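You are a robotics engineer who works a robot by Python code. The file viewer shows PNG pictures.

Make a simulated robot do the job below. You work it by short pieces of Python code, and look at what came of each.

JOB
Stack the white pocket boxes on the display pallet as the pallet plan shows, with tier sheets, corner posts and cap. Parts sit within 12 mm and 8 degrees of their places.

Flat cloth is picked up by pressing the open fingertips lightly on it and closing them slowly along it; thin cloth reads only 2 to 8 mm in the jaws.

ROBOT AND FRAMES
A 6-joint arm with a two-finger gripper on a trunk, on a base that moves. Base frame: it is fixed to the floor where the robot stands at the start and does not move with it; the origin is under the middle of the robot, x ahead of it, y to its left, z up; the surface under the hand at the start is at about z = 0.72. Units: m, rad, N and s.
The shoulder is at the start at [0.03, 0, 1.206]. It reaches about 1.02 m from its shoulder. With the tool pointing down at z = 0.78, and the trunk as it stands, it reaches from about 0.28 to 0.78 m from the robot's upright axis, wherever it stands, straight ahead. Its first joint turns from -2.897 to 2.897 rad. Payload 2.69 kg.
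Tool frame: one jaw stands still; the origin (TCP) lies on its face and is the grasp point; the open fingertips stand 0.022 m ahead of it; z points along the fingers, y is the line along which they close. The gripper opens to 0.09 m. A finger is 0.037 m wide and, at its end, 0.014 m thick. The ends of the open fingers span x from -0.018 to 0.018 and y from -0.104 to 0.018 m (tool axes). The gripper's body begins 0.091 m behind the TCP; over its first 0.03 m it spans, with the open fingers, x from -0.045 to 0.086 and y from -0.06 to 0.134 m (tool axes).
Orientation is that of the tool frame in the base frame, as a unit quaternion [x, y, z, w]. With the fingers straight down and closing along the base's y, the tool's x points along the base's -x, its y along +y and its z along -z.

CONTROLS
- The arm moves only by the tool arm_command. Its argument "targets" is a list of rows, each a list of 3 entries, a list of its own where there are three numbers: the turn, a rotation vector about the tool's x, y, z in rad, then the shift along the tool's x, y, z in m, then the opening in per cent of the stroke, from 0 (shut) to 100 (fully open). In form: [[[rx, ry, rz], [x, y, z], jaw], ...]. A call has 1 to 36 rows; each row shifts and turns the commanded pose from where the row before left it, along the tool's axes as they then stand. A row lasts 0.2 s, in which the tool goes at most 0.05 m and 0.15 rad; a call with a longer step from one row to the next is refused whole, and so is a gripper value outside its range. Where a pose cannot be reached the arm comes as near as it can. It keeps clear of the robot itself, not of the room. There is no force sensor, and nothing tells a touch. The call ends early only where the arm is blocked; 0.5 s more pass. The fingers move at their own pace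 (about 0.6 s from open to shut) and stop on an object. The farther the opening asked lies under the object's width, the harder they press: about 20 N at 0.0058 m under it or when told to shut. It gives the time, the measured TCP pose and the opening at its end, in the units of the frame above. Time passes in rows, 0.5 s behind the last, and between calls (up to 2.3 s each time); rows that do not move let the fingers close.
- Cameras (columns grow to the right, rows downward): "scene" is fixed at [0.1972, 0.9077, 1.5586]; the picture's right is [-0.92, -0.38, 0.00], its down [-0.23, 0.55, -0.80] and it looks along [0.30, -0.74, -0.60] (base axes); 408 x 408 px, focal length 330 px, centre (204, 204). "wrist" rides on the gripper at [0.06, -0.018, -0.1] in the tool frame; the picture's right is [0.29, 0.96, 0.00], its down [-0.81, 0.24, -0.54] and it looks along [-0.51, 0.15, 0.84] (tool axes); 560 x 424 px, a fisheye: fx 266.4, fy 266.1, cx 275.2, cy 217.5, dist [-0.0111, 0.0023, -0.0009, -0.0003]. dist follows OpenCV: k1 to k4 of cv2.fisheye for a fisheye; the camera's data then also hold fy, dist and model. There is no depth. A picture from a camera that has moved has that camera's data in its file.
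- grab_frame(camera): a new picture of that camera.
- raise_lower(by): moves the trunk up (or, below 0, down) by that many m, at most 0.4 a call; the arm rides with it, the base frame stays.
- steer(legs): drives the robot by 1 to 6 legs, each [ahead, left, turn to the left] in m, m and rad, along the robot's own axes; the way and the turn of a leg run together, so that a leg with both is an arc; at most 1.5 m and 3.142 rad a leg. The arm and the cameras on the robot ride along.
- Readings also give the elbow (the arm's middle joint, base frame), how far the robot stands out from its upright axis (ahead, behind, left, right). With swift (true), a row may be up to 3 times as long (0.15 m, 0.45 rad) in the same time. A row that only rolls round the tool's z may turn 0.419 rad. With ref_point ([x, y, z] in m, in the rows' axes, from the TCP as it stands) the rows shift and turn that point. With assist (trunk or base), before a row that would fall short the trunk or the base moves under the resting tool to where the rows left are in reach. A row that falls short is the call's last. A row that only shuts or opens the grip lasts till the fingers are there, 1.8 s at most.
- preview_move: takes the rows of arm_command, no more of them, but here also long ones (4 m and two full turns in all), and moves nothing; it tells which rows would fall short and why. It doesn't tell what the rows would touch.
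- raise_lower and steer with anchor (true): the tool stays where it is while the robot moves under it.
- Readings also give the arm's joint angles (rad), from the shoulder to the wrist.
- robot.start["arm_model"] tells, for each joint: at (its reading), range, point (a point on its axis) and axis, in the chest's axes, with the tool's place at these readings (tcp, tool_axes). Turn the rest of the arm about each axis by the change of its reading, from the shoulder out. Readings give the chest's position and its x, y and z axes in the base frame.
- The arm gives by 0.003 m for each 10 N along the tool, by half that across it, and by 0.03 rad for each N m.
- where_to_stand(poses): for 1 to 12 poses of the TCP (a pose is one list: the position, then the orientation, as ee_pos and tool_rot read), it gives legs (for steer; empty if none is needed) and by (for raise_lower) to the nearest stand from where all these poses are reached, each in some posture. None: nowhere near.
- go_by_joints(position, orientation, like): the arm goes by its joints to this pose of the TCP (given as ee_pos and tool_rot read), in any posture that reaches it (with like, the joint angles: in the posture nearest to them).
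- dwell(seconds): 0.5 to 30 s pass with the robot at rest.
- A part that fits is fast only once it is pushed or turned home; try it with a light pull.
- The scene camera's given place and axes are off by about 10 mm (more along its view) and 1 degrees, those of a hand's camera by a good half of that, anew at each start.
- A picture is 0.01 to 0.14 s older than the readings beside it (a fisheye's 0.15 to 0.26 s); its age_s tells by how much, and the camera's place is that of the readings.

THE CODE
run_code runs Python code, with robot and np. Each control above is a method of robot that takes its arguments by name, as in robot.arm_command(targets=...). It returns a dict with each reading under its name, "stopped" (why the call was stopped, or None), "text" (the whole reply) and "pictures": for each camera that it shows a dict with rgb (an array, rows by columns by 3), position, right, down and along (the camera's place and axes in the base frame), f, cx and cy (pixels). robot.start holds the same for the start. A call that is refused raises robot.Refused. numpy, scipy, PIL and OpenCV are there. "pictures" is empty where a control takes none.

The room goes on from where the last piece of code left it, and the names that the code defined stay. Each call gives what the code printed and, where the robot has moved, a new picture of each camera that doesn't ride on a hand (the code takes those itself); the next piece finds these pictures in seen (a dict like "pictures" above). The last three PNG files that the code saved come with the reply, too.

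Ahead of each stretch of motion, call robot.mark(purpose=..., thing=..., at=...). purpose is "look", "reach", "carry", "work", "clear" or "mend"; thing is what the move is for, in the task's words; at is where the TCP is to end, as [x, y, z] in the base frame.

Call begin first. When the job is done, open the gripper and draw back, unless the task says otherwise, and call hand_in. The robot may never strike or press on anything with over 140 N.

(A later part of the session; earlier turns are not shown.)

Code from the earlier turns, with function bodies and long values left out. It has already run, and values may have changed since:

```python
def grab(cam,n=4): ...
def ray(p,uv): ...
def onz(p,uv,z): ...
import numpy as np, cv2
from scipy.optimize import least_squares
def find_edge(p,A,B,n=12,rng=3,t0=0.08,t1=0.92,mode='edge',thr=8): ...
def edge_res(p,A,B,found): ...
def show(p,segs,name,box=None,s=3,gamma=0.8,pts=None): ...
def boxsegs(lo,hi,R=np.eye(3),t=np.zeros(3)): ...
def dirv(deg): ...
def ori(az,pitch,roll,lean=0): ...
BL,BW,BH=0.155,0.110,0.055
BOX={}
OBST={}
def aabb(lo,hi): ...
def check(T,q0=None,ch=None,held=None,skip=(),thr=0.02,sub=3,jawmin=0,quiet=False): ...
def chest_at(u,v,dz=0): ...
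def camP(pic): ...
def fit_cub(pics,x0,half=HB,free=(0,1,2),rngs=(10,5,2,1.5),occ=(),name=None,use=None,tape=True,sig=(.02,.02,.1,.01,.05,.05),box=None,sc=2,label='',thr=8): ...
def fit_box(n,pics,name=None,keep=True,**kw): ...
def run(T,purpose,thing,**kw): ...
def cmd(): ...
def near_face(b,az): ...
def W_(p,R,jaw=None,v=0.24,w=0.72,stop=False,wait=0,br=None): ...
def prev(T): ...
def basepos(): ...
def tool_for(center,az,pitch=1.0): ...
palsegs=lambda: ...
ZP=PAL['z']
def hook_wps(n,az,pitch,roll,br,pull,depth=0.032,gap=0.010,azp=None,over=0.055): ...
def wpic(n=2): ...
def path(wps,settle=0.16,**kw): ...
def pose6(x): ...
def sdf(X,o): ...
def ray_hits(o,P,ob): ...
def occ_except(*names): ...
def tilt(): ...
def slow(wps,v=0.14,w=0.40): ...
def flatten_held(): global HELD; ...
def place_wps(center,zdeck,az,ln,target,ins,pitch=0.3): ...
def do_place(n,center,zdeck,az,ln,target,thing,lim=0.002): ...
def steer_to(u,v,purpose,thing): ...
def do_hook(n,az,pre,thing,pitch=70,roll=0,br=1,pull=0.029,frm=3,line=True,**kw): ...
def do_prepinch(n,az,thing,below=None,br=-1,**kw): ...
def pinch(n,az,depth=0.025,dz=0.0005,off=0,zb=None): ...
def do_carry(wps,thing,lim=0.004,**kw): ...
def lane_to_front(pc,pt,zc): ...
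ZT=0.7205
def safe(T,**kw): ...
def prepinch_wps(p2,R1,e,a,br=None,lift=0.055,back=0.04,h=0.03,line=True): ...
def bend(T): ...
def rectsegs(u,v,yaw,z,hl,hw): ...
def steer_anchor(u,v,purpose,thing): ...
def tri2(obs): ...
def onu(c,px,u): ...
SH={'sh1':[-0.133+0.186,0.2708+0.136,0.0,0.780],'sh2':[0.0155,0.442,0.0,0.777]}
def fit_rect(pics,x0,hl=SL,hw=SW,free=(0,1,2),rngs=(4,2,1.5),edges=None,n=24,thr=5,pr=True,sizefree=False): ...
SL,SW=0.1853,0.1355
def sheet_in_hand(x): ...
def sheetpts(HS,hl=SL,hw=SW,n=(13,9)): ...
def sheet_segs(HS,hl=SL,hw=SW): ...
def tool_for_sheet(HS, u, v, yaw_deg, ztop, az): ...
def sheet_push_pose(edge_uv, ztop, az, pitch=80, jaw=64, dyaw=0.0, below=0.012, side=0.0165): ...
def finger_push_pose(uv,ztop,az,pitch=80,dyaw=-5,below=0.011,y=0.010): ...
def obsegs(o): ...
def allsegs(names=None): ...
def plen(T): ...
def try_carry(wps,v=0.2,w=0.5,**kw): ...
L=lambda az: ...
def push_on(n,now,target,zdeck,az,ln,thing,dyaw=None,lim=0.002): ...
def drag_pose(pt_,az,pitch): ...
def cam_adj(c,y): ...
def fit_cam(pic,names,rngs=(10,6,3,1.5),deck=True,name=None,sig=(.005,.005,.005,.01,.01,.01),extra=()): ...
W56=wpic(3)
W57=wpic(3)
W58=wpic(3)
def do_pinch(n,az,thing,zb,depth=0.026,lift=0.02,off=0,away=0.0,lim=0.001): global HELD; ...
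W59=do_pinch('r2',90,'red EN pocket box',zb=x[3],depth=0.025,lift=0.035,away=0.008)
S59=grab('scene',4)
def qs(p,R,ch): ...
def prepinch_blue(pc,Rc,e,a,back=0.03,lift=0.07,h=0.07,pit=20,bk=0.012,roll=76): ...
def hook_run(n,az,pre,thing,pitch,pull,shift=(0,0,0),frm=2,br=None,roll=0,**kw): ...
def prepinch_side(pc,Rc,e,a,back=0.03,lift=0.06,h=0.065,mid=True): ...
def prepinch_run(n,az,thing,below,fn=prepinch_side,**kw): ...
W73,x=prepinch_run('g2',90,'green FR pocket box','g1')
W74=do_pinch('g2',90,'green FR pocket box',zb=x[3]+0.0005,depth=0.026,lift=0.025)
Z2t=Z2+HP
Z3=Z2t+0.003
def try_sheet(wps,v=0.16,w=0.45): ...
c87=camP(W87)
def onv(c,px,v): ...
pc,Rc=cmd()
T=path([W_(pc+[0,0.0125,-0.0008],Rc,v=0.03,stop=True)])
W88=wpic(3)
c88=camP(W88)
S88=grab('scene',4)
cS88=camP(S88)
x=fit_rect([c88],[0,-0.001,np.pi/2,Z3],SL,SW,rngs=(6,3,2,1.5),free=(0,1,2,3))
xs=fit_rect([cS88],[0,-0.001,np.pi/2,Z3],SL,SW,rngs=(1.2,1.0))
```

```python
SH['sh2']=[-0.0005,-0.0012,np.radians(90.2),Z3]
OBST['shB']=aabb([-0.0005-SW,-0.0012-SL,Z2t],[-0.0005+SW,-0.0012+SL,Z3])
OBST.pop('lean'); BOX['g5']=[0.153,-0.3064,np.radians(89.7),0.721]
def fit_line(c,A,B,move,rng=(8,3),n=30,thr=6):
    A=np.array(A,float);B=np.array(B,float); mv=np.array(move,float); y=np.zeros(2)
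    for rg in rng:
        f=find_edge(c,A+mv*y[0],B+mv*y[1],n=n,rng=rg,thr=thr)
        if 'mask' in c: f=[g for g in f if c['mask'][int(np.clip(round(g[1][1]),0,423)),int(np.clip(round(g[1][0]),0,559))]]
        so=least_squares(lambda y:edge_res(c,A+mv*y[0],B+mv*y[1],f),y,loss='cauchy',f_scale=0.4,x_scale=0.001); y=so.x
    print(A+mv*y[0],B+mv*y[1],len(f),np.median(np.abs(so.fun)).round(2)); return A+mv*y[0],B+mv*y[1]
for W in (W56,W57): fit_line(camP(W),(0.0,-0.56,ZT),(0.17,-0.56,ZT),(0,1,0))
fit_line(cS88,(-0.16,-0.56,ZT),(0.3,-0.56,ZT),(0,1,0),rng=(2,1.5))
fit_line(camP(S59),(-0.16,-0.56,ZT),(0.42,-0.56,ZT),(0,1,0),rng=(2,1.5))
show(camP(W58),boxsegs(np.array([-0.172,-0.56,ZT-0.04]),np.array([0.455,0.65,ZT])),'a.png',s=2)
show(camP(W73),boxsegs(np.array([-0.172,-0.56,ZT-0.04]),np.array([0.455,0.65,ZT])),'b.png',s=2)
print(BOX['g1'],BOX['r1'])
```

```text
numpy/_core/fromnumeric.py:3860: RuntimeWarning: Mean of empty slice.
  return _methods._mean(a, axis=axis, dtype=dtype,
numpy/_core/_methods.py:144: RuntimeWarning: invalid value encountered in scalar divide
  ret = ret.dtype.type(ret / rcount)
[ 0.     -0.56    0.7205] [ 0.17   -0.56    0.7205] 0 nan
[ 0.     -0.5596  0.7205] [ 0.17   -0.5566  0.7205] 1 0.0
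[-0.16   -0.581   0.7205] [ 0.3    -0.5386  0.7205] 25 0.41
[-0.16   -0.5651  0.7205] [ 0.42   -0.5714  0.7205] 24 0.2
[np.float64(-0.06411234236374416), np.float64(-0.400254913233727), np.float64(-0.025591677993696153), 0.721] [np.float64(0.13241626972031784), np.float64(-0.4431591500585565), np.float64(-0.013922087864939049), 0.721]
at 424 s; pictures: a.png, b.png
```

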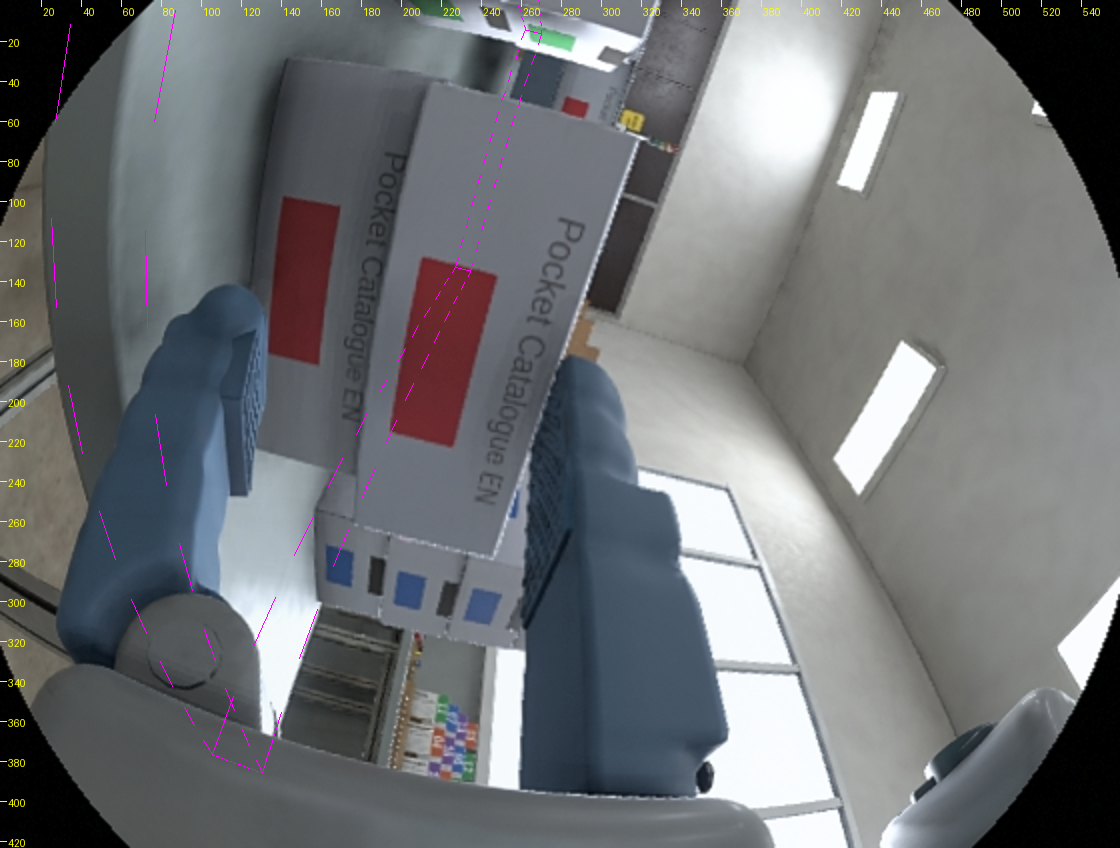

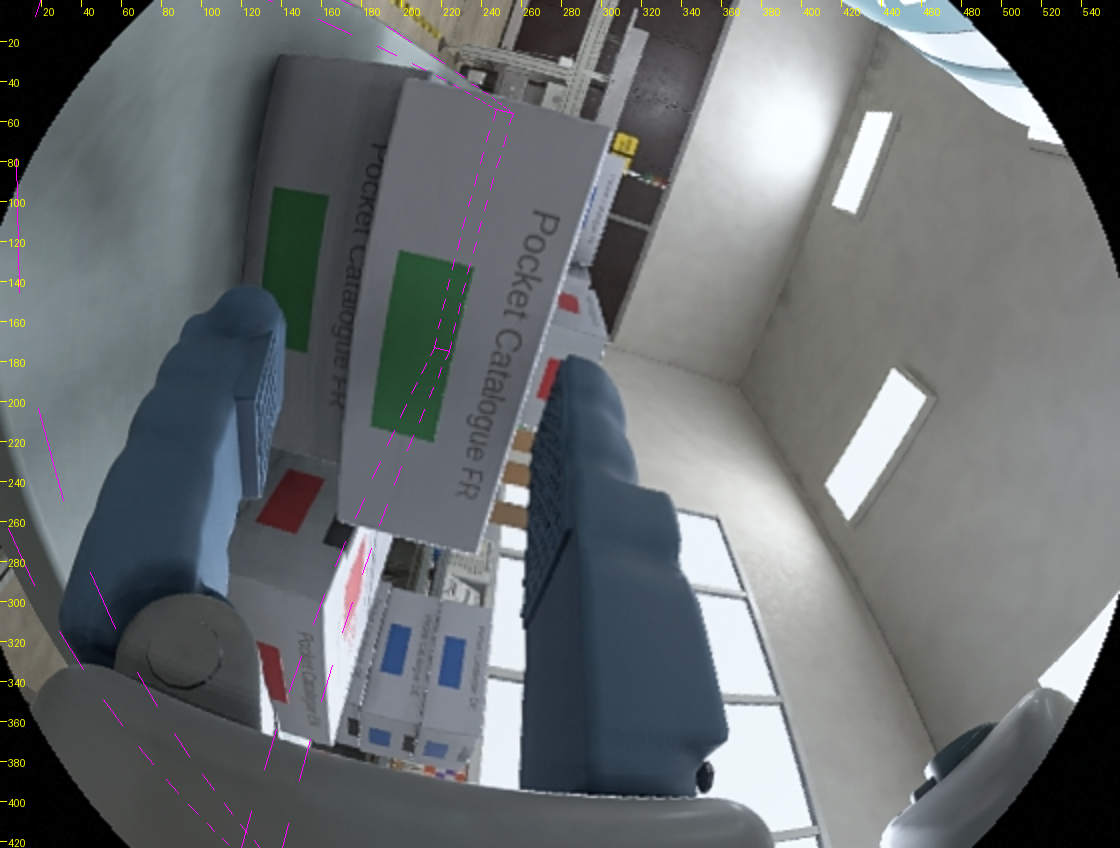

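```python
for W in (W56,W57,W58,W59): fit_line(camP(W),(0.02,-0.572,ZT),(0.17,-0.572,ZT),(0,1,0),rng=(12,5,2),thr=4)
fit_line(camP(W58),(0.02,-0.572,ZT-0.03),(0.17,-0.572,ZT-0.03),(0,0,1),rng=(12,5,2),thr=4)
for W in (W73,W74): fit_line(camP(W),(-0.1,-0.572,ZT),(0.1,-0.572,ZT),(0,1,0),rng=(12,5,2),thr=4)
fit_line(c88,(-0.172,-0.36,ZT),(-0.172,-0.23,ZT),(1,0,0),rng=(8,3,2),thr=4)
```

```text
[ 0.02   -0.5709  0.7205] [ 0.17   -0.5713  0.7205] 19 0.07
[ 0.02   -0.5734  0.7205] [ 0.17   -0.574   0.7205] 26 0.09
[ 0.02   -0.5744  0.7205] [ 0.17   -0.5744  0.7205] 17 0.24
[ 0.02   -0.572   0.7205] [ 0.17   -0.572   0.7205] 0 nan
[ 0.02  -0.572  0.691] [ 0.17   -0.572   0.6902] 15 0.12
[-0.1    -0.5716  0.7205] [ 0.1    -0.5721  0.7205] 6 0.06
[-0.1    -0.572   0.7205] [ 0.1    -0.572   0.7205] 0 nan
[-0.1706 -0.36    0.7205] [-0.1697 -0.23    0.7205] 30 0.11
at 424 s; pictures: none, as the robot has not moved
```

```python
VE=-0.5725
OBST['table']=aabb([-0.171,VE,ZT-0.031],[0.455,0.65,ZT])
BOX['g1'][:3]=[-0.0635,-0.400,np.radians(-1.8)]
pc,Rc=cmd()
pre=[W_(pc+[0,-0.015,0.003],Rc,v=0.1),W_([-0.058,-0.285,0.885],ori(90,62,0),61)]
def slide_wps(n,az,pitch,pull,shift=(0,0,0),depth=0.028,gap=0.011,over=0.045,v=0.10,br=None):
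    h,p2,R1=hook_wps(n,az,pitch,0,br,pull,depth=depth,gap=gap,over=over); d=dirv(az)
    h=h[:3]+[W_(h[2]['p']-d*0.012,R1,v=0.05),W_(p2+d*0.02,R1,v=v),W_(p2,R1,v=0.04,stop=True)]
    for w in h: w['p']=w['p']+np.array(shift)
    return h
h=slide_wps('g1',90,58,0.154,shift=(0.014,0,0))
T0=path(pre+h[:2]); check(T0,frm=2); T=path(pre+h); check(T,frm=2,skip=('g1',)); print(prev(T),bend(T))
```

```text
rows 9 unreachable rows [] limit margins [2.4  0.95 0.18 0.38 1.35 1.44] max dq/row [0.12 0.12 0.09 0.62 0.15 0.75] q end [-0.02  1.11  2.31 -1.04 -0.65 -0.46]
  near: fix-g1 6mm@8, mov-g1 8mm@8, body-drum 26mm@6
rows 20 unreachable rows [] limit margins [2.37 0.95 0.18 0.38 1.36 1.44] max dq/row [0.13 0.13 0.09 0.62 0.15 0.76] q end [ 0.49  1.1   2.27 -1.56 -0.52 -0.43]
  near: body-drum 16mm@14
every row is in reach 0.25687479084501785
at 424 s; pictures: scene
```

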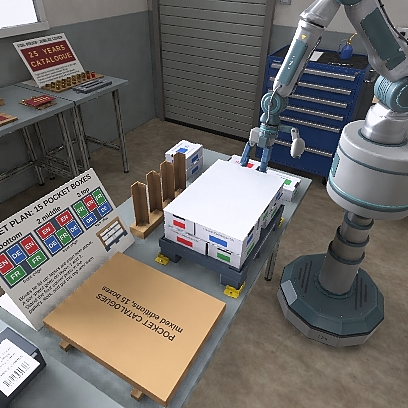

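```python
pre=[W_(pc+[0,-0.015,0.003],Rc,v=0.1),W_([-0.052,-0.265,0.915],ori(90,62,0),61,v=0.1,w=0.3)]
T=path(pre+h); safe(T,frm=3,skip=('g1',))
r=run(T,'work','green FR pocket box')
BOX['g1'][1]-=0.151; BOX['g1'][2]=0.0
W89=wpic(3); x=fit_box('g1',[W89],'a.png',free=(0,1,2,3),rngs=(14,8,4,1.5),sc=1.5)
S89=grab('scene',4); fit_box('g1',[S89],None,keep=False,free=(0,1,2),rngs=(2,1.5))
```

```text
rows 24 unreachable rows [] limit margins [2.37 0.95 0.17 0.38 1.36 1.44] max dq/row [0.07 0.12 0.04 0.3  0.07 0.34] q end [ 0.49  1.1   2.27 -1.56 -0.52 -0.43]
  near: body-drum 16mm@16
at [-0.0791 -0.4836  0.7812] err mm [-1.3 -0.9  1.1] rot err deg [0.06 0.14 0.06] width 0.0557 t 429.1
g1 u -0.0631 v -0.5543 yaw -0.40 z 0.7197 tilt 0.00 0.00 | n 16 inl 16 med 0.06 sd [0.0001 0.0003 0.0034 0.0001]
g1 u -0.0634 v -0.5541 yaw -0.65 z 0.7210 tilt 0.00 0.00 | n 90 inl 76 med 0.22 sd [0.0004 0.0009 0.0082]
at 429 s; pictures: scene, a.png
```

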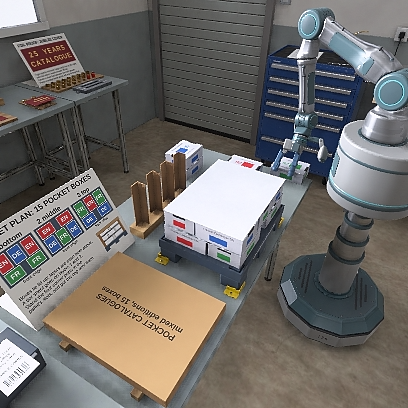

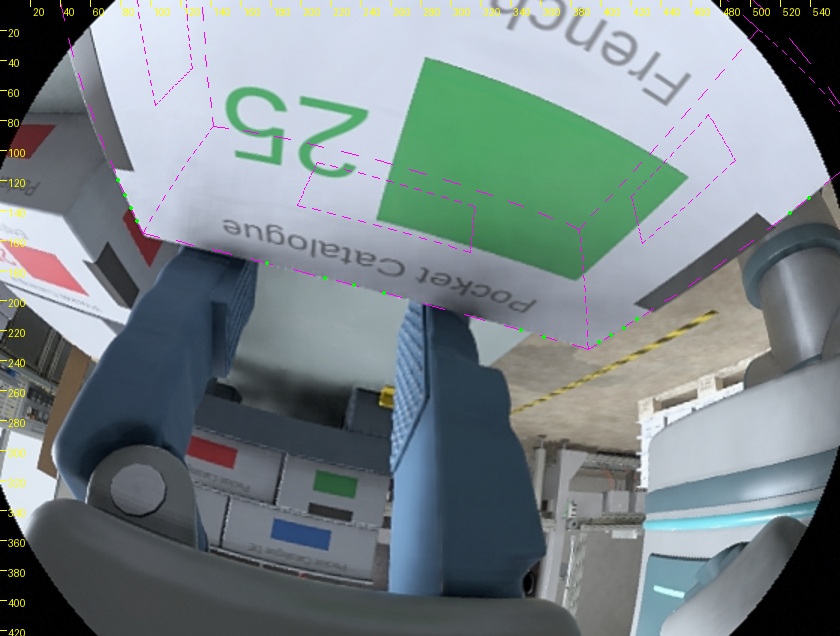

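```python
e,a,ln=near_face(BOX['g1'],90); pc,Rc=cmd(); T=path(prepinch_side(pc,Rc,e,a)); check(T,frm=2); print(prev(T),bend(T))
```

```text
rows 19 unreachable rows [] limit margins [1.85 0.43 0.25 0.4  0.31 1.32] max dq/row [0.06 0.08 0.09 0.18 0.1  0.23] q end [ 1.    1.63  1.34 -2.43 -1.7   1.68]
  near: fix-g1 9mm@18, mov-g1 19mm@8, body-drum 21mm@2
every row is in reach 1.69980783374353
at 429 s; pictures: scene
```

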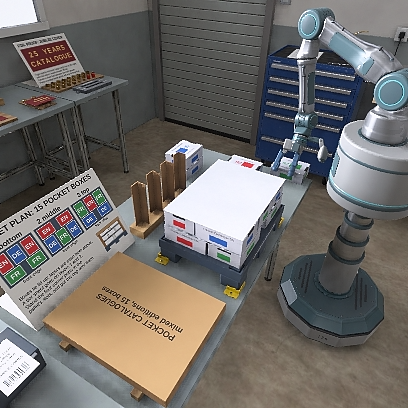

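```python
print([onz(camP(S89),px,0.0).round(2) for px in [(328,184),(270,165)]])
W90,x=prepinch_run('g1',90,'green FR pocket box',None)
fit_line(camP(W90),(-0.12,VE,ZT),(0.1,VE,ZT),(0,1,0),rng=(6,3,2),thr=4)
```

```text
[array([-0.15, -1.77,  0.  ]), array([ 0.39, -1.8 ,  0.  ])]
rows 19 unreachable rows [] limit margins [1.85 0.43 0.25 0.4  0.31 1.32] max dq/row [0.06 0.08 0.09 0.18 0.1  0.23] q end [ 1.    1.63  1.34 -2.43 -1.7   1.68]
  near: fix-g1 9mm@18, mov-g1 19mm@8, body-drum 21mm@2
at [-0.0635 -0.6365  0.7783] err mm [ 0.2  2.8 -2.7] rot err deg [ 0.23  0.18 -0.04] width 0.0722 t 433.7
g1 u -0.0645 v -0.5518 yaw 0.21 z 0.7196 tilt 0.00 0.00 | n 83 inl 78 med 0.20 sd [0.0002 0.0002 0.0033 0.0001]
[-0.12   -0.5621  0.7205] [ 0.1    -0.5856  0.7205] 18 0.33
at 434 s; pictures: scene, b.png
```

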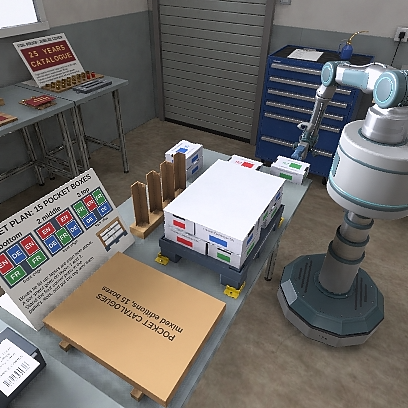

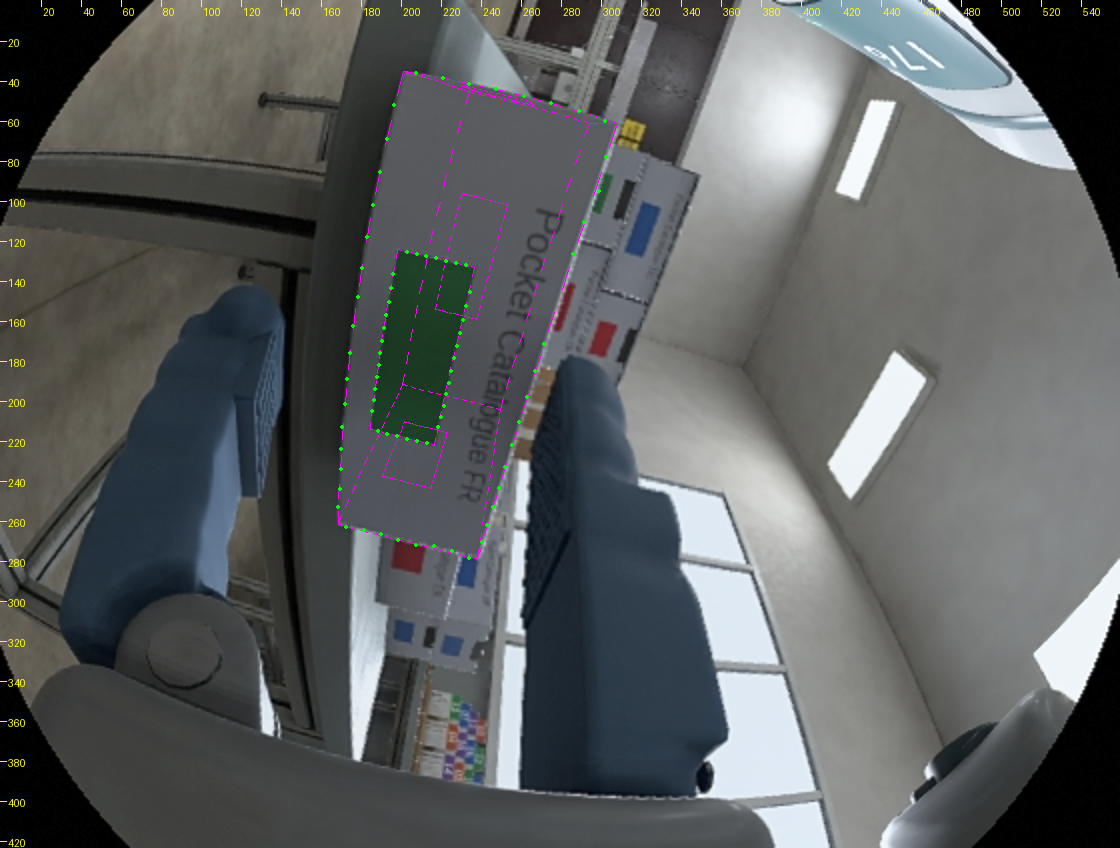

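```python
BOX['g1'][:3]=[-0.064,-0.553,np.radians(-0.3)]
W91=do_pinch('g1',90,'green FR pocket box',zb=0.7212,depth=0.028,lift=0.03)
ins=flatten_held(); OVH=ins+0.005; print(ins)
cen=(0.058,-0.187-OVH+BW/2)
pt,Rt=tool_for([cen[0],cen[1],Z3+0.0003],90,0.3); print(pt)
pc,Rc=cmd()
A=[W_(pc+[0.005,0.02,0.06],L(90)),W_([0.025,-0.37,0.985],L(90)),W_(pt+[-0.003,-0.025,0.032],Rt),W_(pt+[0,0,0.012],Rt,v=0.05)]
try_carry(A);
```

```text
rows 16 unreachable rows [] limit margins [1.87 0.43 1.05 0.44 0.32 1.33] max dq/row [0.02 0.02 0.03 0.01 0.02 0.01] q end [ 0.95  1.55  1.51 -2.38 -1.63  1.63]
  near: mov-table 8mm@6
at [-0.0632 -0.6035  0.8085] err mm [ 1.  -1.5  1.8] rot err deg [0.14 0.33 0.18] width 0.0588 t 438.3
held u -0.0629 v -0.5551 yaw -0.04 z 0.7499 tilt -2.09 0.16 | n 73 inl 67 med 0.17 sd [0.0001 0.0001 0.0015 0.0004 0.0078 0.0013]
in hand [-0.0005 -0.0307  0.0484] was [-0.    -0.028  0.049]
tilt (np.float64(2.261300740174458), np.float64(0.21867767702749408)) width 0.0588
0.028516211722231753
[ 0.0575 -0.2138  0.9792]
rows 19 len 0.48 bad 0 margin 0.38 bend 1.63 [(('mov', 'table'), 19), (('mov', 'shB'), 6), (('held', 'shB'), 12), (('mov', 'r2'), 9), (('held', 'r2'), 15), (('held', 'b3'), 15)]
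at 438 s; pictures: scene, a.png
```

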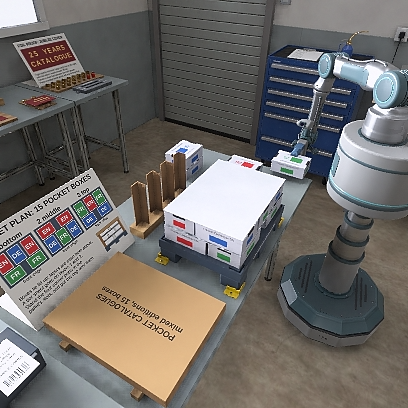

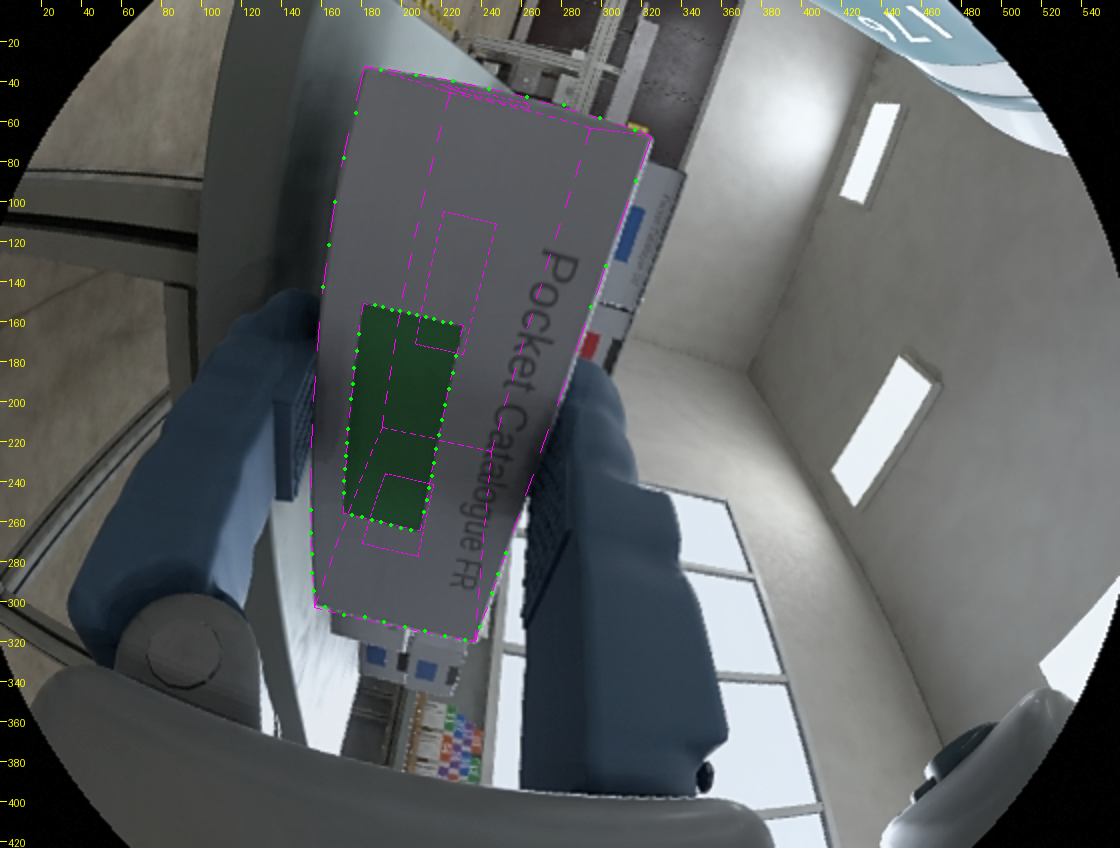

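```python
W92=do_carry(A,'green FR pocket box',v=0.18,w=0.45)
```

```text
rows 20 unreachable rows [] limit margins [1.91 0.52 0.54 0.48 0.38 1.34] max dq/row [0.08 0.07 0.08 0.08 0.01 0.02] q end [ 0.04  1.08  1.97 -1.48 -1.56  1.66]
  near: mov-shB 6mm@19, mov-r2 9mm@19, held-shB 12mm@19, held-r2 15mm@19, held-b3 15mm@19, mov-table 19mm@0
at [ 0.0578 -0.2127  0.9915] err mm [0.4 1.2 0.3] rot err deg [0.05 0.15 0.13] width 0.0588 t 443.2
held u 0.0580 v -0.1650 yaw 0.15 z 0.9343 tilt -0.68 0.11 | n 75 inl 70 med 0.15 sd [0.0001 0.0001 0.0014 0.0004 0.008  0.0012]
in hand [-0.0003 -0.0289  0.0479] was [-0.0004 -0.0285  0.0485]
tilt (np.float64(0.4879463310210432), np.float64(-0.02546250230550307)) width 0.0588
at 443 s; pictures: scene, b.png
```

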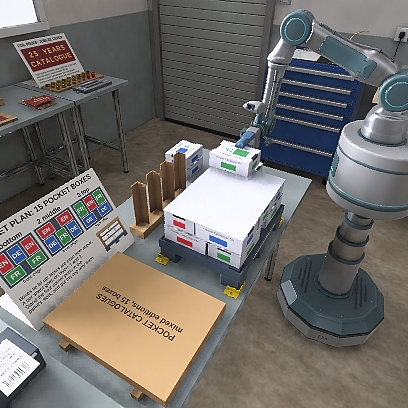

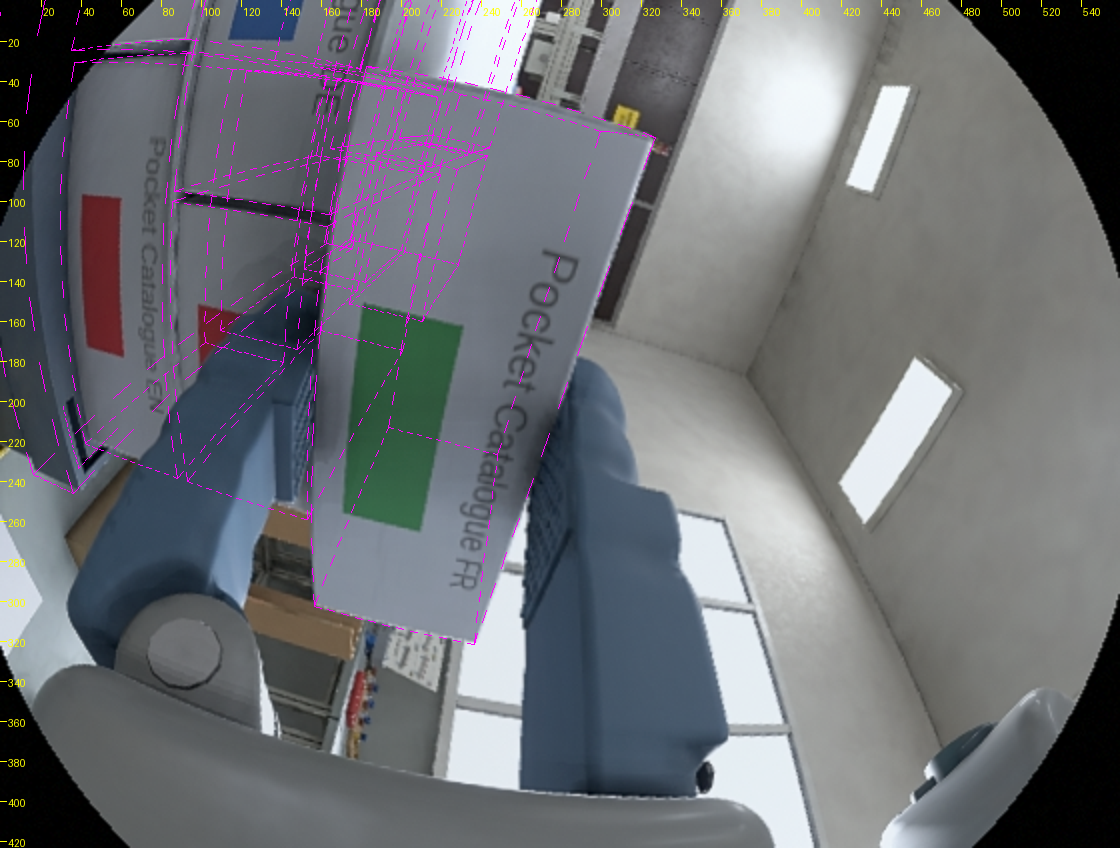

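```python
ins=flatten_held(); OVH=ins+0.005; cen=(0.057,-0.187-OVH+BW/2)
W93,S93=do_place('g1',cen,Z3,90,BW,(0.057,0.0),'green FR pocket box')
cS93=camP(S93); BOX['g1'][3]=Z3+0.0015
xsn=fit_box('g1',[S93],None,keep=False,free=(0,1,2),rngs=(2,2,1.5))
xs=fit_rect([cS93],SH['sh2'],SL,SW,rngs=(1.2,1.0))
show(cS93,rectsegs(*SH['sh2'],SL,SW)+allsegs(['g1']),'b.png',box=(150,140,300,260),s=7)
```

```text
rows 27 unreachable rows [] limit margins [2.72 0.95 0.4  0.98 0.44 1.35] max dq/row [0.04 0.06 0.03 0.05 0.08 0.09] q end [-0.09  0.67  2.16 -1.83 -0.63  0.53]
  near: mov-shB 6mm@0, mov-r2 8mm@0
rows 27 unreachable rows [] limit margins [2.72 0.95 0.4  0.98 0.44 1.35] max dq/row [0.04 0.06 0.03 0.05 0.08 0.09] q end [-0.09  0.67  2.16 -1.83 -0.63  0.53]
  near: mov-g1 8mm@26, fix-g1 11mm@26
rows 35 unreachable rows [] limit margins [2.42 0.95 0.4  0.98 0.44 1.35] max dq/row [0.06 0.06 0.04 0.05 0.08 0.09] q end [-0.44  0.75  1.94 -1.76 -0.53  0.83]
  near: fix-shB 10mm@28, mov-shB 10mm@28, fix-r2 13mm@28, fix-b3 13mm@28, mov-r2 13mm@28
at [ 0.0284 -0.0821  0.9588] err mm [ 0.2 -0.8 -0.2] rot err deg [ 0.15  0.3  -0.1 ] width 0.0548 t 450.5
g1 u 0.0527 v -0.0039 yaw 179.73 z 0.9243 tilt -0.38 0.10 | n 53 inl 53 med 0.09 sd [0.0006 0.0004 0.0137 0.0001 0.0017 0.0056]
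g1 u 0.0529 v -0.0033 yaw 179.91 z 0.9241 tilt 0.00 0.00 | n 93 inl 75 med 0.23 sd [0.0004 0.0005 0.0061]
rect u -0.0011 v -0.0004 yaw 90.11 z 0.9226 half 0.1853 0.1355 | n 87 inl 74 med 0.18 [(0, 18), (1, 24), (2, 24), (3, 21)]
at 451 s; pictures: scene, a.png, b.png
```

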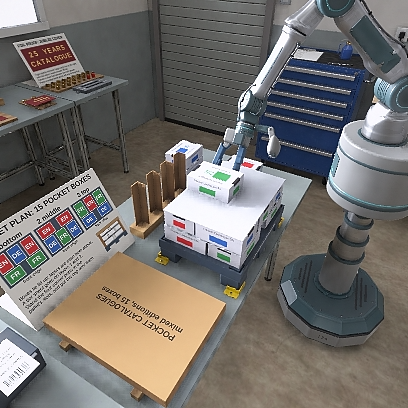

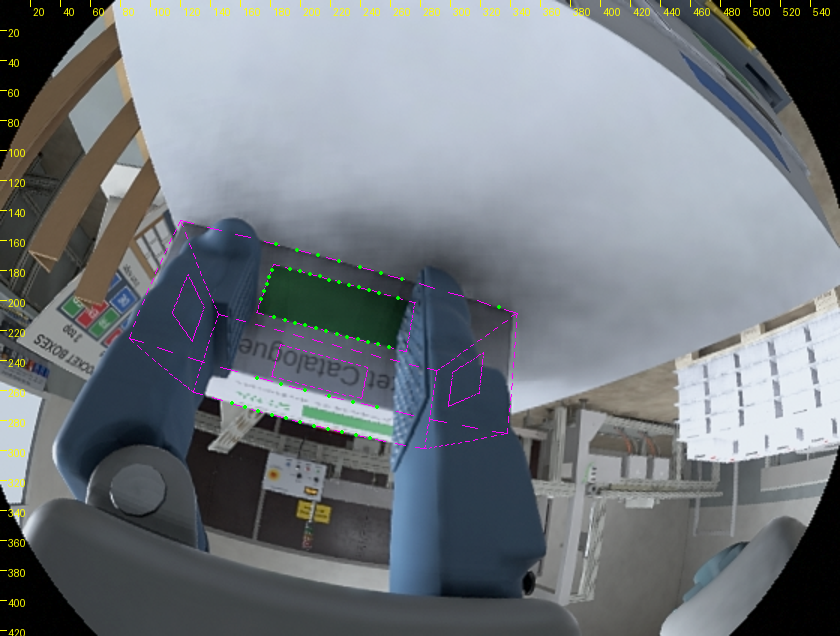

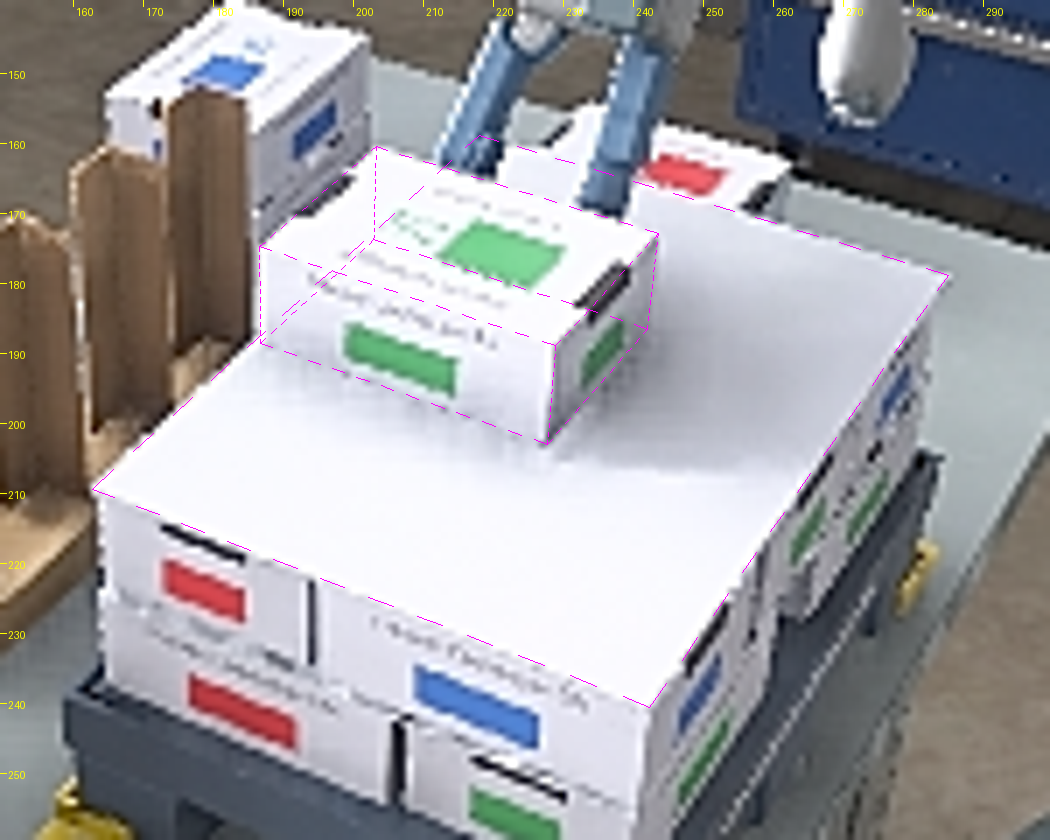

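```python
W94,S94=push_on('g1',(0.053,-0.0035),(0.0585,0.1275),Z3,90,BW,'green FR pocket box',dyaw=2.4)
cS94=camP(S94)
xs=fit_rect([cS94],SH['sh2'],SL,SW,rngs=(1.2,1.0))
show(cS94,rectsegs(*SH['sh2'],SL,SW)+allsegs(['g1']),'b.png',box=(150,140,300,260),s=7)
```

```text
rows 10 unreachable rows [] limit margins [2.25 1.18 0.63 0.91 1.47 1.76] max dq/row [0.03 0.02 0.05 0.04 0.01 0.07] q end [-0.62  0.88  1.64 -1.95 -0.49  1.24]
  near: fix-shB 9mm@0, mov-shB 9mm@0, fix-r2 12mm@0, fix-b3 12mm@0, mov-r2 12mm@0, fix-g2 12mm@2, fix-r3 13mm@6, mov-r3 13mm@6
at [0.0325 0.0497 0.9599] err mm [-1.2  1.5  0.9] rot err deg [0.15 0.35 0.05] width 0.0548 t 452.9
g1 u 0.0575 v 0.1281 yaw 179.61 z 0.9252 tilt -0.27 0.10 | n 55 inl 55 med 0.08 sd [0.0006 0.0004 0.0134 0.0001 0.0017 0.0055]
g1 u 0.0578 v 0.1285 yaw 179.90 z 0.9241 tilt 0.00 0.00 | n 103 inl 81 med 0.24 sd [0.0003 0.0004 0.0053]
rect u -0.0011 v -0.0006 yaw 90.18 z 0.9226 half 0.1853 0.1355 | n 84 inl 59 med 0.26 [(0, 19), (1, 23), (2, 24), (3, 18)]
at 453 s; pictures: scene, a.png, b.png
```

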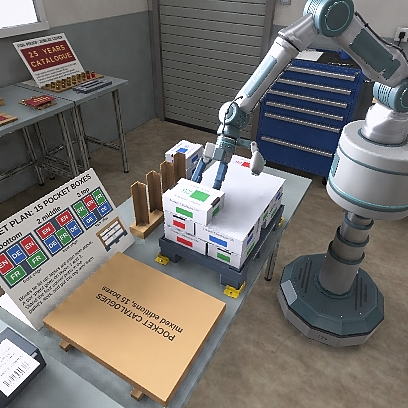

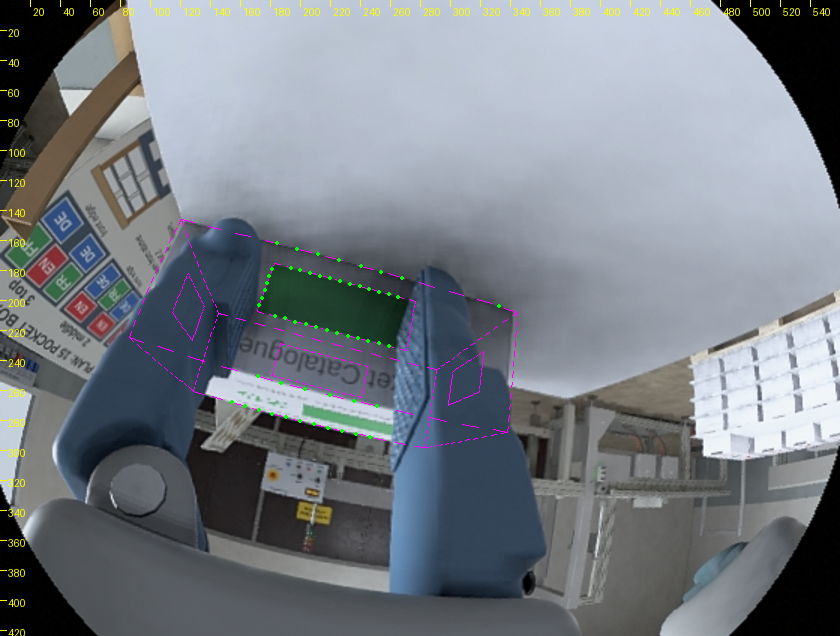

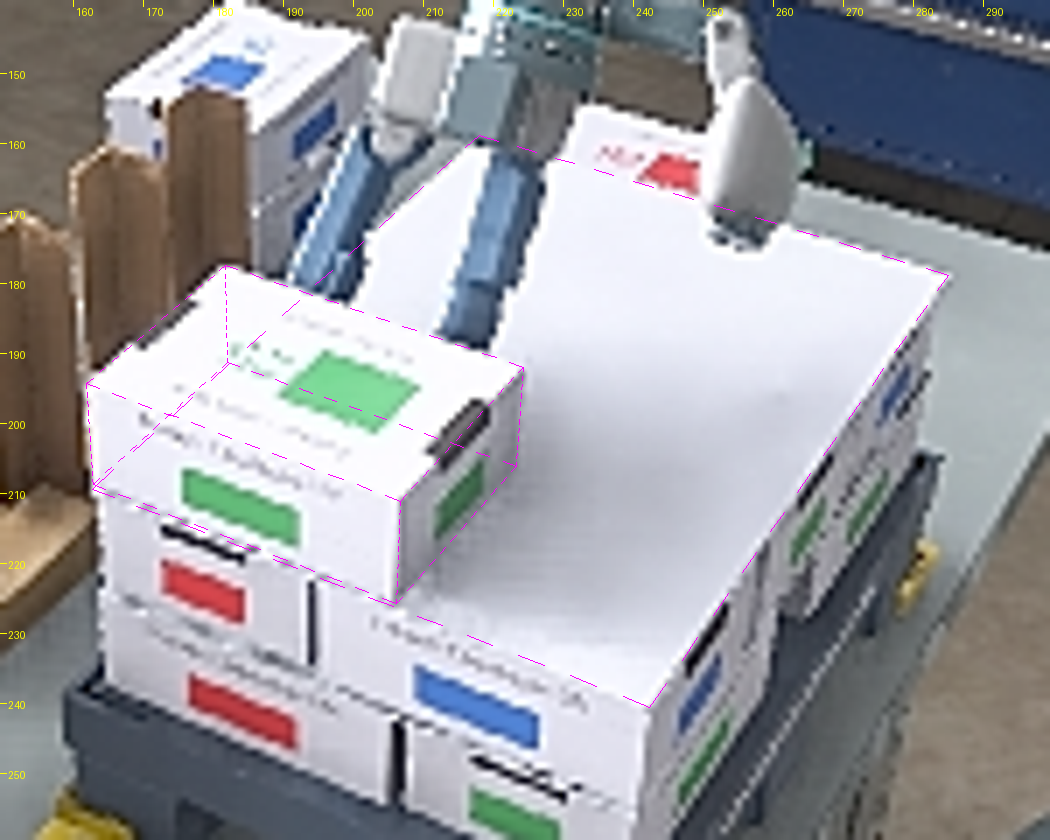

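```python
BOX['g1']=[0.0577,0.1283,0.0,Z3+0.0015]
for u in (-0.02,0.02,0.05,0.09):
    print(u,qs((u,-0.637,0.782),L(90),None))
    T=path([W_([u,-0.61,0.78],L(90))],start=(np.array([u,-0.637,0.782]),L(90)),q0=None) if False else None
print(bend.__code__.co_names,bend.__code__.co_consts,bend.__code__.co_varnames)
fit_box('r1',[S94],None,keep=False,free=(0,1,2),rngs=(2,1.5)); print(BOX['r1'])
```

```text
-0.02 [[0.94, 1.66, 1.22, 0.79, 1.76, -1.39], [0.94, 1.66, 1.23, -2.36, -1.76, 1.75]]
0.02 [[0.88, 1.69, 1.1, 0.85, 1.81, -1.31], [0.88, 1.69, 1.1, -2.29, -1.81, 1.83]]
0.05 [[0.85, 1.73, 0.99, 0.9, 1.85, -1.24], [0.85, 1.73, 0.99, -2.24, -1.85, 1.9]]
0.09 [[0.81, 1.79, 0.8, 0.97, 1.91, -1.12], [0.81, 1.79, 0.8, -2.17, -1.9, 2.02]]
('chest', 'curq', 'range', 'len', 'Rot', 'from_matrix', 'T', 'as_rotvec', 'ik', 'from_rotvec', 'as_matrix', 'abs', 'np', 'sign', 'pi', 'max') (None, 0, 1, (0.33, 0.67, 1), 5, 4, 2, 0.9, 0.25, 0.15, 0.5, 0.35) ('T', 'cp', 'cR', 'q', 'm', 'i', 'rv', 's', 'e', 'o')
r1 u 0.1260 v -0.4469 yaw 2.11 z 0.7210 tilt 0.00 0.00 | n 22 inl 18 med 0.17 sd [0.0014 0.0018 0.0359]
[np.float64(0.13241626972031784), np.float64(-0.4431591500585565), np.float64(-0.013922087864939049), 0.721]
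at 453 s; pictures: none, as the robot has not moved
```

```python
e,a,ln=near_face(BOX['r1'],90)
p1,Rd=drag_pose([0.131,e[1]+0.079,0.777],90,66)
pc,Rc=cmd(); d=dirv(90)
wps=[W_(pc-d*0.02+[0,0,0.008],Rc,v=0.12),W_([0.05,-0.17,0.985],ori(91,52,25),75),W_([0.10,-0.33,0.93],ori(90,54,70),100),W_(p1+[0,0,0.04],Rd,100),W_(p1+[0,0,0.014],Rd,v=0.1),W_(p1+[0,0,0.008],Rd,v=0.03)]
T=path(wps); safe(T,frm=2)
r=run(T,'reach','red EN pocket box')
W95=wpic(3); x=fit_box('r1',[W95],'a.png',keep=True,free=(0,1,2,3),rngs=(10,5,3,1.5),sc=2)
```

```text
rows 19 unreachable rows [] limit margins [2.25 0.99 0.53 0.64 1.31 0.79] max dq/row [0.09 0.06 0.09 0.09 0.05 0.16] q end [ 0.2   1.07  1.77 -2.2  -0.53  2.2 ]
  near: fix-r1 9mm@18, mov-r1 11mm@17, mov-shB 16mm@5, mov-r2 20mm@5
at [ 0.1304 -0.4271  0.8048] err mm [-0.6  1.  -0.3] rot err deg [0.16 0.16 0.25] width 0.0897 t 457.4
r1 u 0.1327 v -0.4441 yaw -0.37 z 0.7190 tilt 0.00 0.00 | n 36 inl 36 med 0.05 sd [0.0001 0.0001 0.0013 0.0001]
at 457 s; pictures: scene, a.png
```

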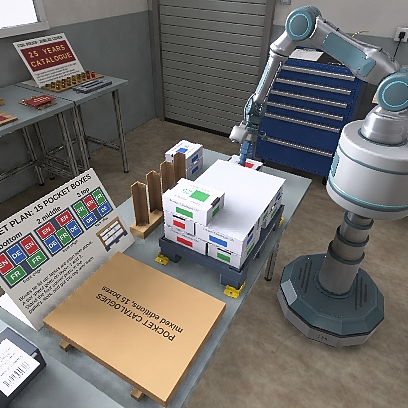

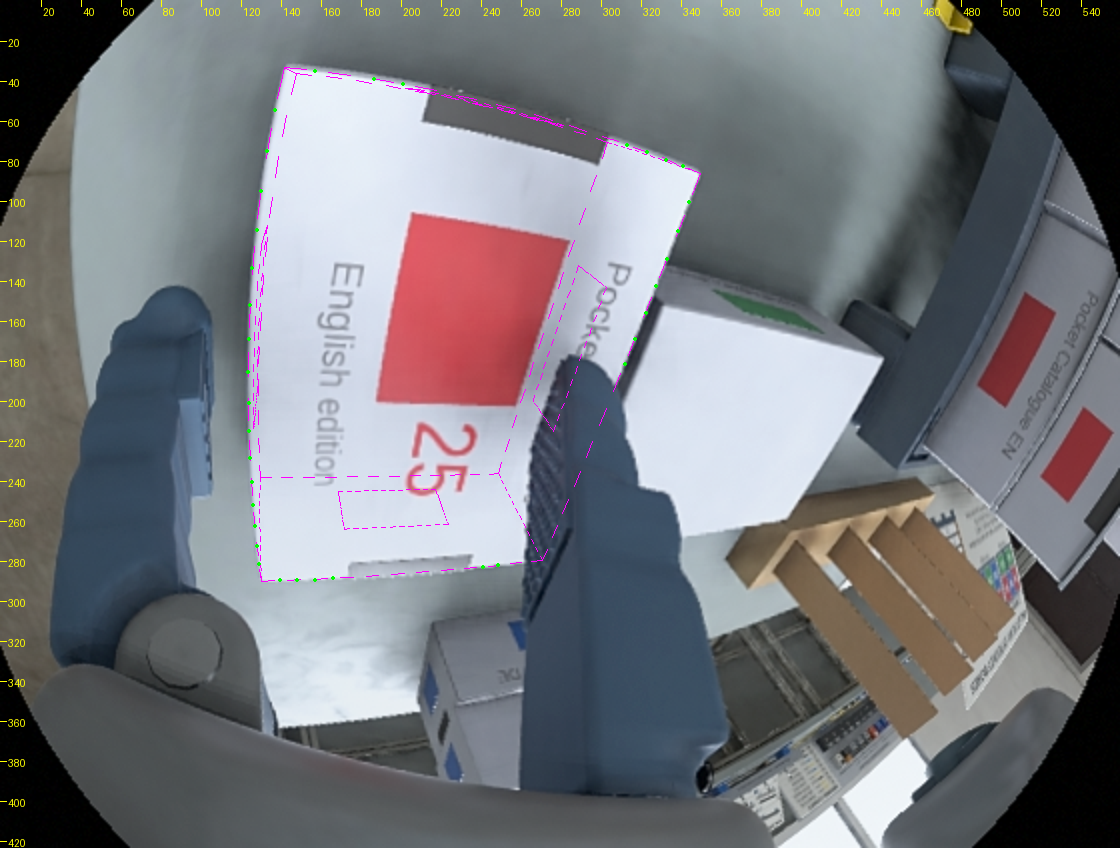

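```python
p1,Rd=drag_pose([0.132,-0.4441-0.055+0.080,0.7730],90,66)
dl=np.array([-0.02-0.1327-0.002,-0.5515+0.4441-0.0035,0])
wps=[W_(p1+[0,0,0.005],Rd,100,v=0.04),W_(p1,Rd,v=0.025,stop=True),W_(p1+dl*0.06,Rd,v=0.05),W_(p1+dl+[0.006,0.022,0],Rd,v=0.10),W_(p1+dl,Rd,v=0.04,stop=True),W_(p1+dl+[0,0.002,0.012],Rd,v=0.03)]
T=path(wps); check(T,skip=('r1',)); print(prev(T))
r=run(T,'work','red EN pocket box')
BOX['r1'][:2]=[-0.02,-0.5515]
W96=wpic(3); x=fit_box('r1',[W96],'a.png',keep=True,free=(0,1,2,3),rngs=(14,8,4,1.5),sc=2)
```

```text
rows 23 unreachable rows [] limit margins [2.35 0.97 0.39 0.67 1.48 0.81] max dq/row [0.03 0.01 0.05 0.04 0.01 0.08] q end [ 0.5   0.98  2.17 -1.91 -0.41  1.53]
  near: 
every row is in reach
at [-0.0228 -0.5375  0.8062] err mm [-0.1 -0.5  1.1] rot err deg [0.27 0.3  0.16] width 0.0897 t 462.2
r1 u -0.0130 v -0.5486 yaw 11.00 z 0.7199 tilt 0.00 0.00 | n 41 inl 35 med 0.11 sd [0.0001 0.0001 0.0014 0.0002]
at 462 s; pictures: scene, a.png
```

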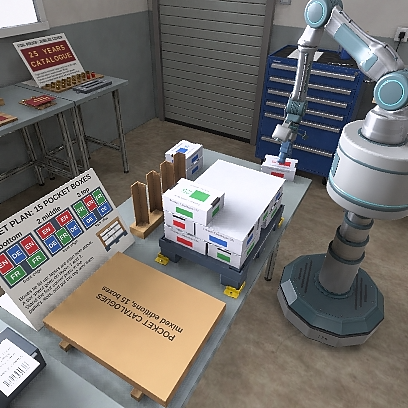

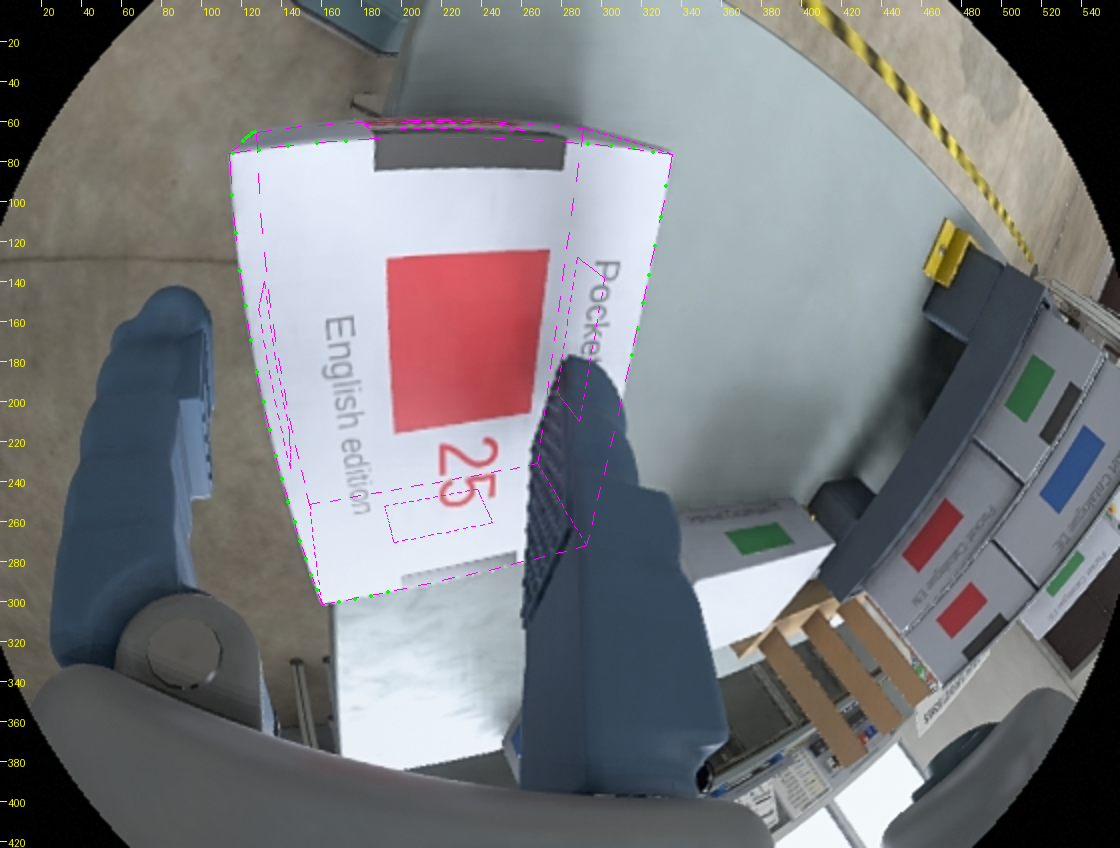

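```python
e,a,ln=near_face(BOX['r1'],90); print(e,a); d=dirv(a)
pc,Rc=cmd()
def prepinch_drag(pc,Rc,e,a,back=0.03):
    d=dirv(a)
    return [W_(pc-d*0.03+[0,0,0.012],ori(a-4,48,90),100),W_(e-d*(back+0.006)+[0,0,0.018],ori(a,14,90),86),W_(e-d*back+[0,0,0.007],ori(a,1,90),80,v=0.1),W_(e-d*back+[0,0,0.005],ori(a,0,90),80,v=0.03)]
wps=prepinch_drag(pc,Rc,e,a); pw,g,Rg,d=pinch('r1',90,0.025,zb=0.7212)
T=path(wps); check(T); print(prev(T),bend(T))
T=path(wps+pw); check(T,skip=('r1',),jawmin=64); print(prev(T),bend(T))
fit_line(camP(W96),(0.08,VE,ZT),(0.25,VE,ZT),(0,1,0),rng=(6,3,2),thr=4)
```

```text
[-0.0025 -0.6026  0.776 ] 101.00233393615409
rows 12 unreachable rows [] limit margins [2.02 0.35 0.4  0.38 0.13 1.18] max dq/row [0.06 0.11 0.16 0.15 0.18 0.06] q end [ 0.84  1.71  1.04 -2.43 -1.88  1.82]
  near: fix-r1 9mm@11, mov-r1 10mm@0
every row is in reach 1.8494370411023775
rows 20 unreachable rows [] limit margins [2.03 0.36 0.4  0.38 0.15 1.19] max dq/row [0.06 0.11 0.17 0.16 0.19 0.07] q end [ 0.8   1.68  1.14 -2.4  -1.81  1.78]
  near: mov-table 3mm@15
every row is in reach 1.833060046523348
[ 0.08   -0.5762  0.7205] [ 0.25   -0.5744  0.7205] 20 0.18
at 462 s; pictures: scene
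```

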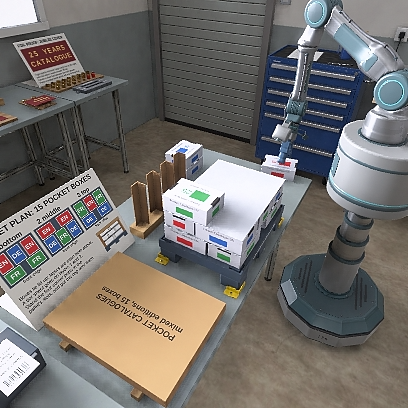

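```python
bp=basepos()
for db,dz in [((0,0),0),((0,0),-0.06),((0,0),-0.12),((0,0),0.05),((0,-0.06),0),((0,-0.10),0),((0.02,-0.06),0)]:
    ch=chest_at(*(bp+db),dz); print(db,dz,qs(e-d*0.035+[0,0,0.005],ori(a,0,90),ch)[-1:], qs((0.058,-0.213,0.98),L(90),ch)[-1:])
```

```text
(0, 0) 0 [[0.83, 1.73, 0.99, -2.43, -1.9, 1.84]] [[0.04, 1.12, 1.94, -1.49, -1.56, 1.66]]
(0, 0) -0.06 [[0.83, 1.56, 1.19, -2.44, -1.87, 1.82]] [[0.04, 0.97, 2.02, -1.49, -1.56, 1.73]]
(0, 0) -0.12 [[0.83, 1.41, 1.34, -2.44, -1.87, 1.82]] [[0.04, 0.82, 2.07, -1.49, -1.55, 1.82]]
(0, 0) 0.05 [[0.83, 1.89, 0.76, -2.41, -1.95, 1.89]] [[0.04, 1.24, 1.86, -1.49, -1.57, 1.62]]
(0, -0.06) 0 [[0.75, 1.67, 1.17, -2.37, -1.79, 1.78]] [[-0.09, 1.12, 1.91, -1.36, -1.55, 1.68]]
(0, -0.1) 0 [[0.69, 1.65, 1.27, -2.32, -1.73, 1.74]] [[-0.17, 1.13, 1.88, -1.28, -1.53, 1.7]]
(0.02, -0.06) 0 [[0.77, 1.65, 1.24, -2.4, -1.76, 1.74]] [[-0.1, 1.11, 1.97, -1.35, -1.56, 1.63]]
at 462 s; pictures: none, as the robot has not moved
```

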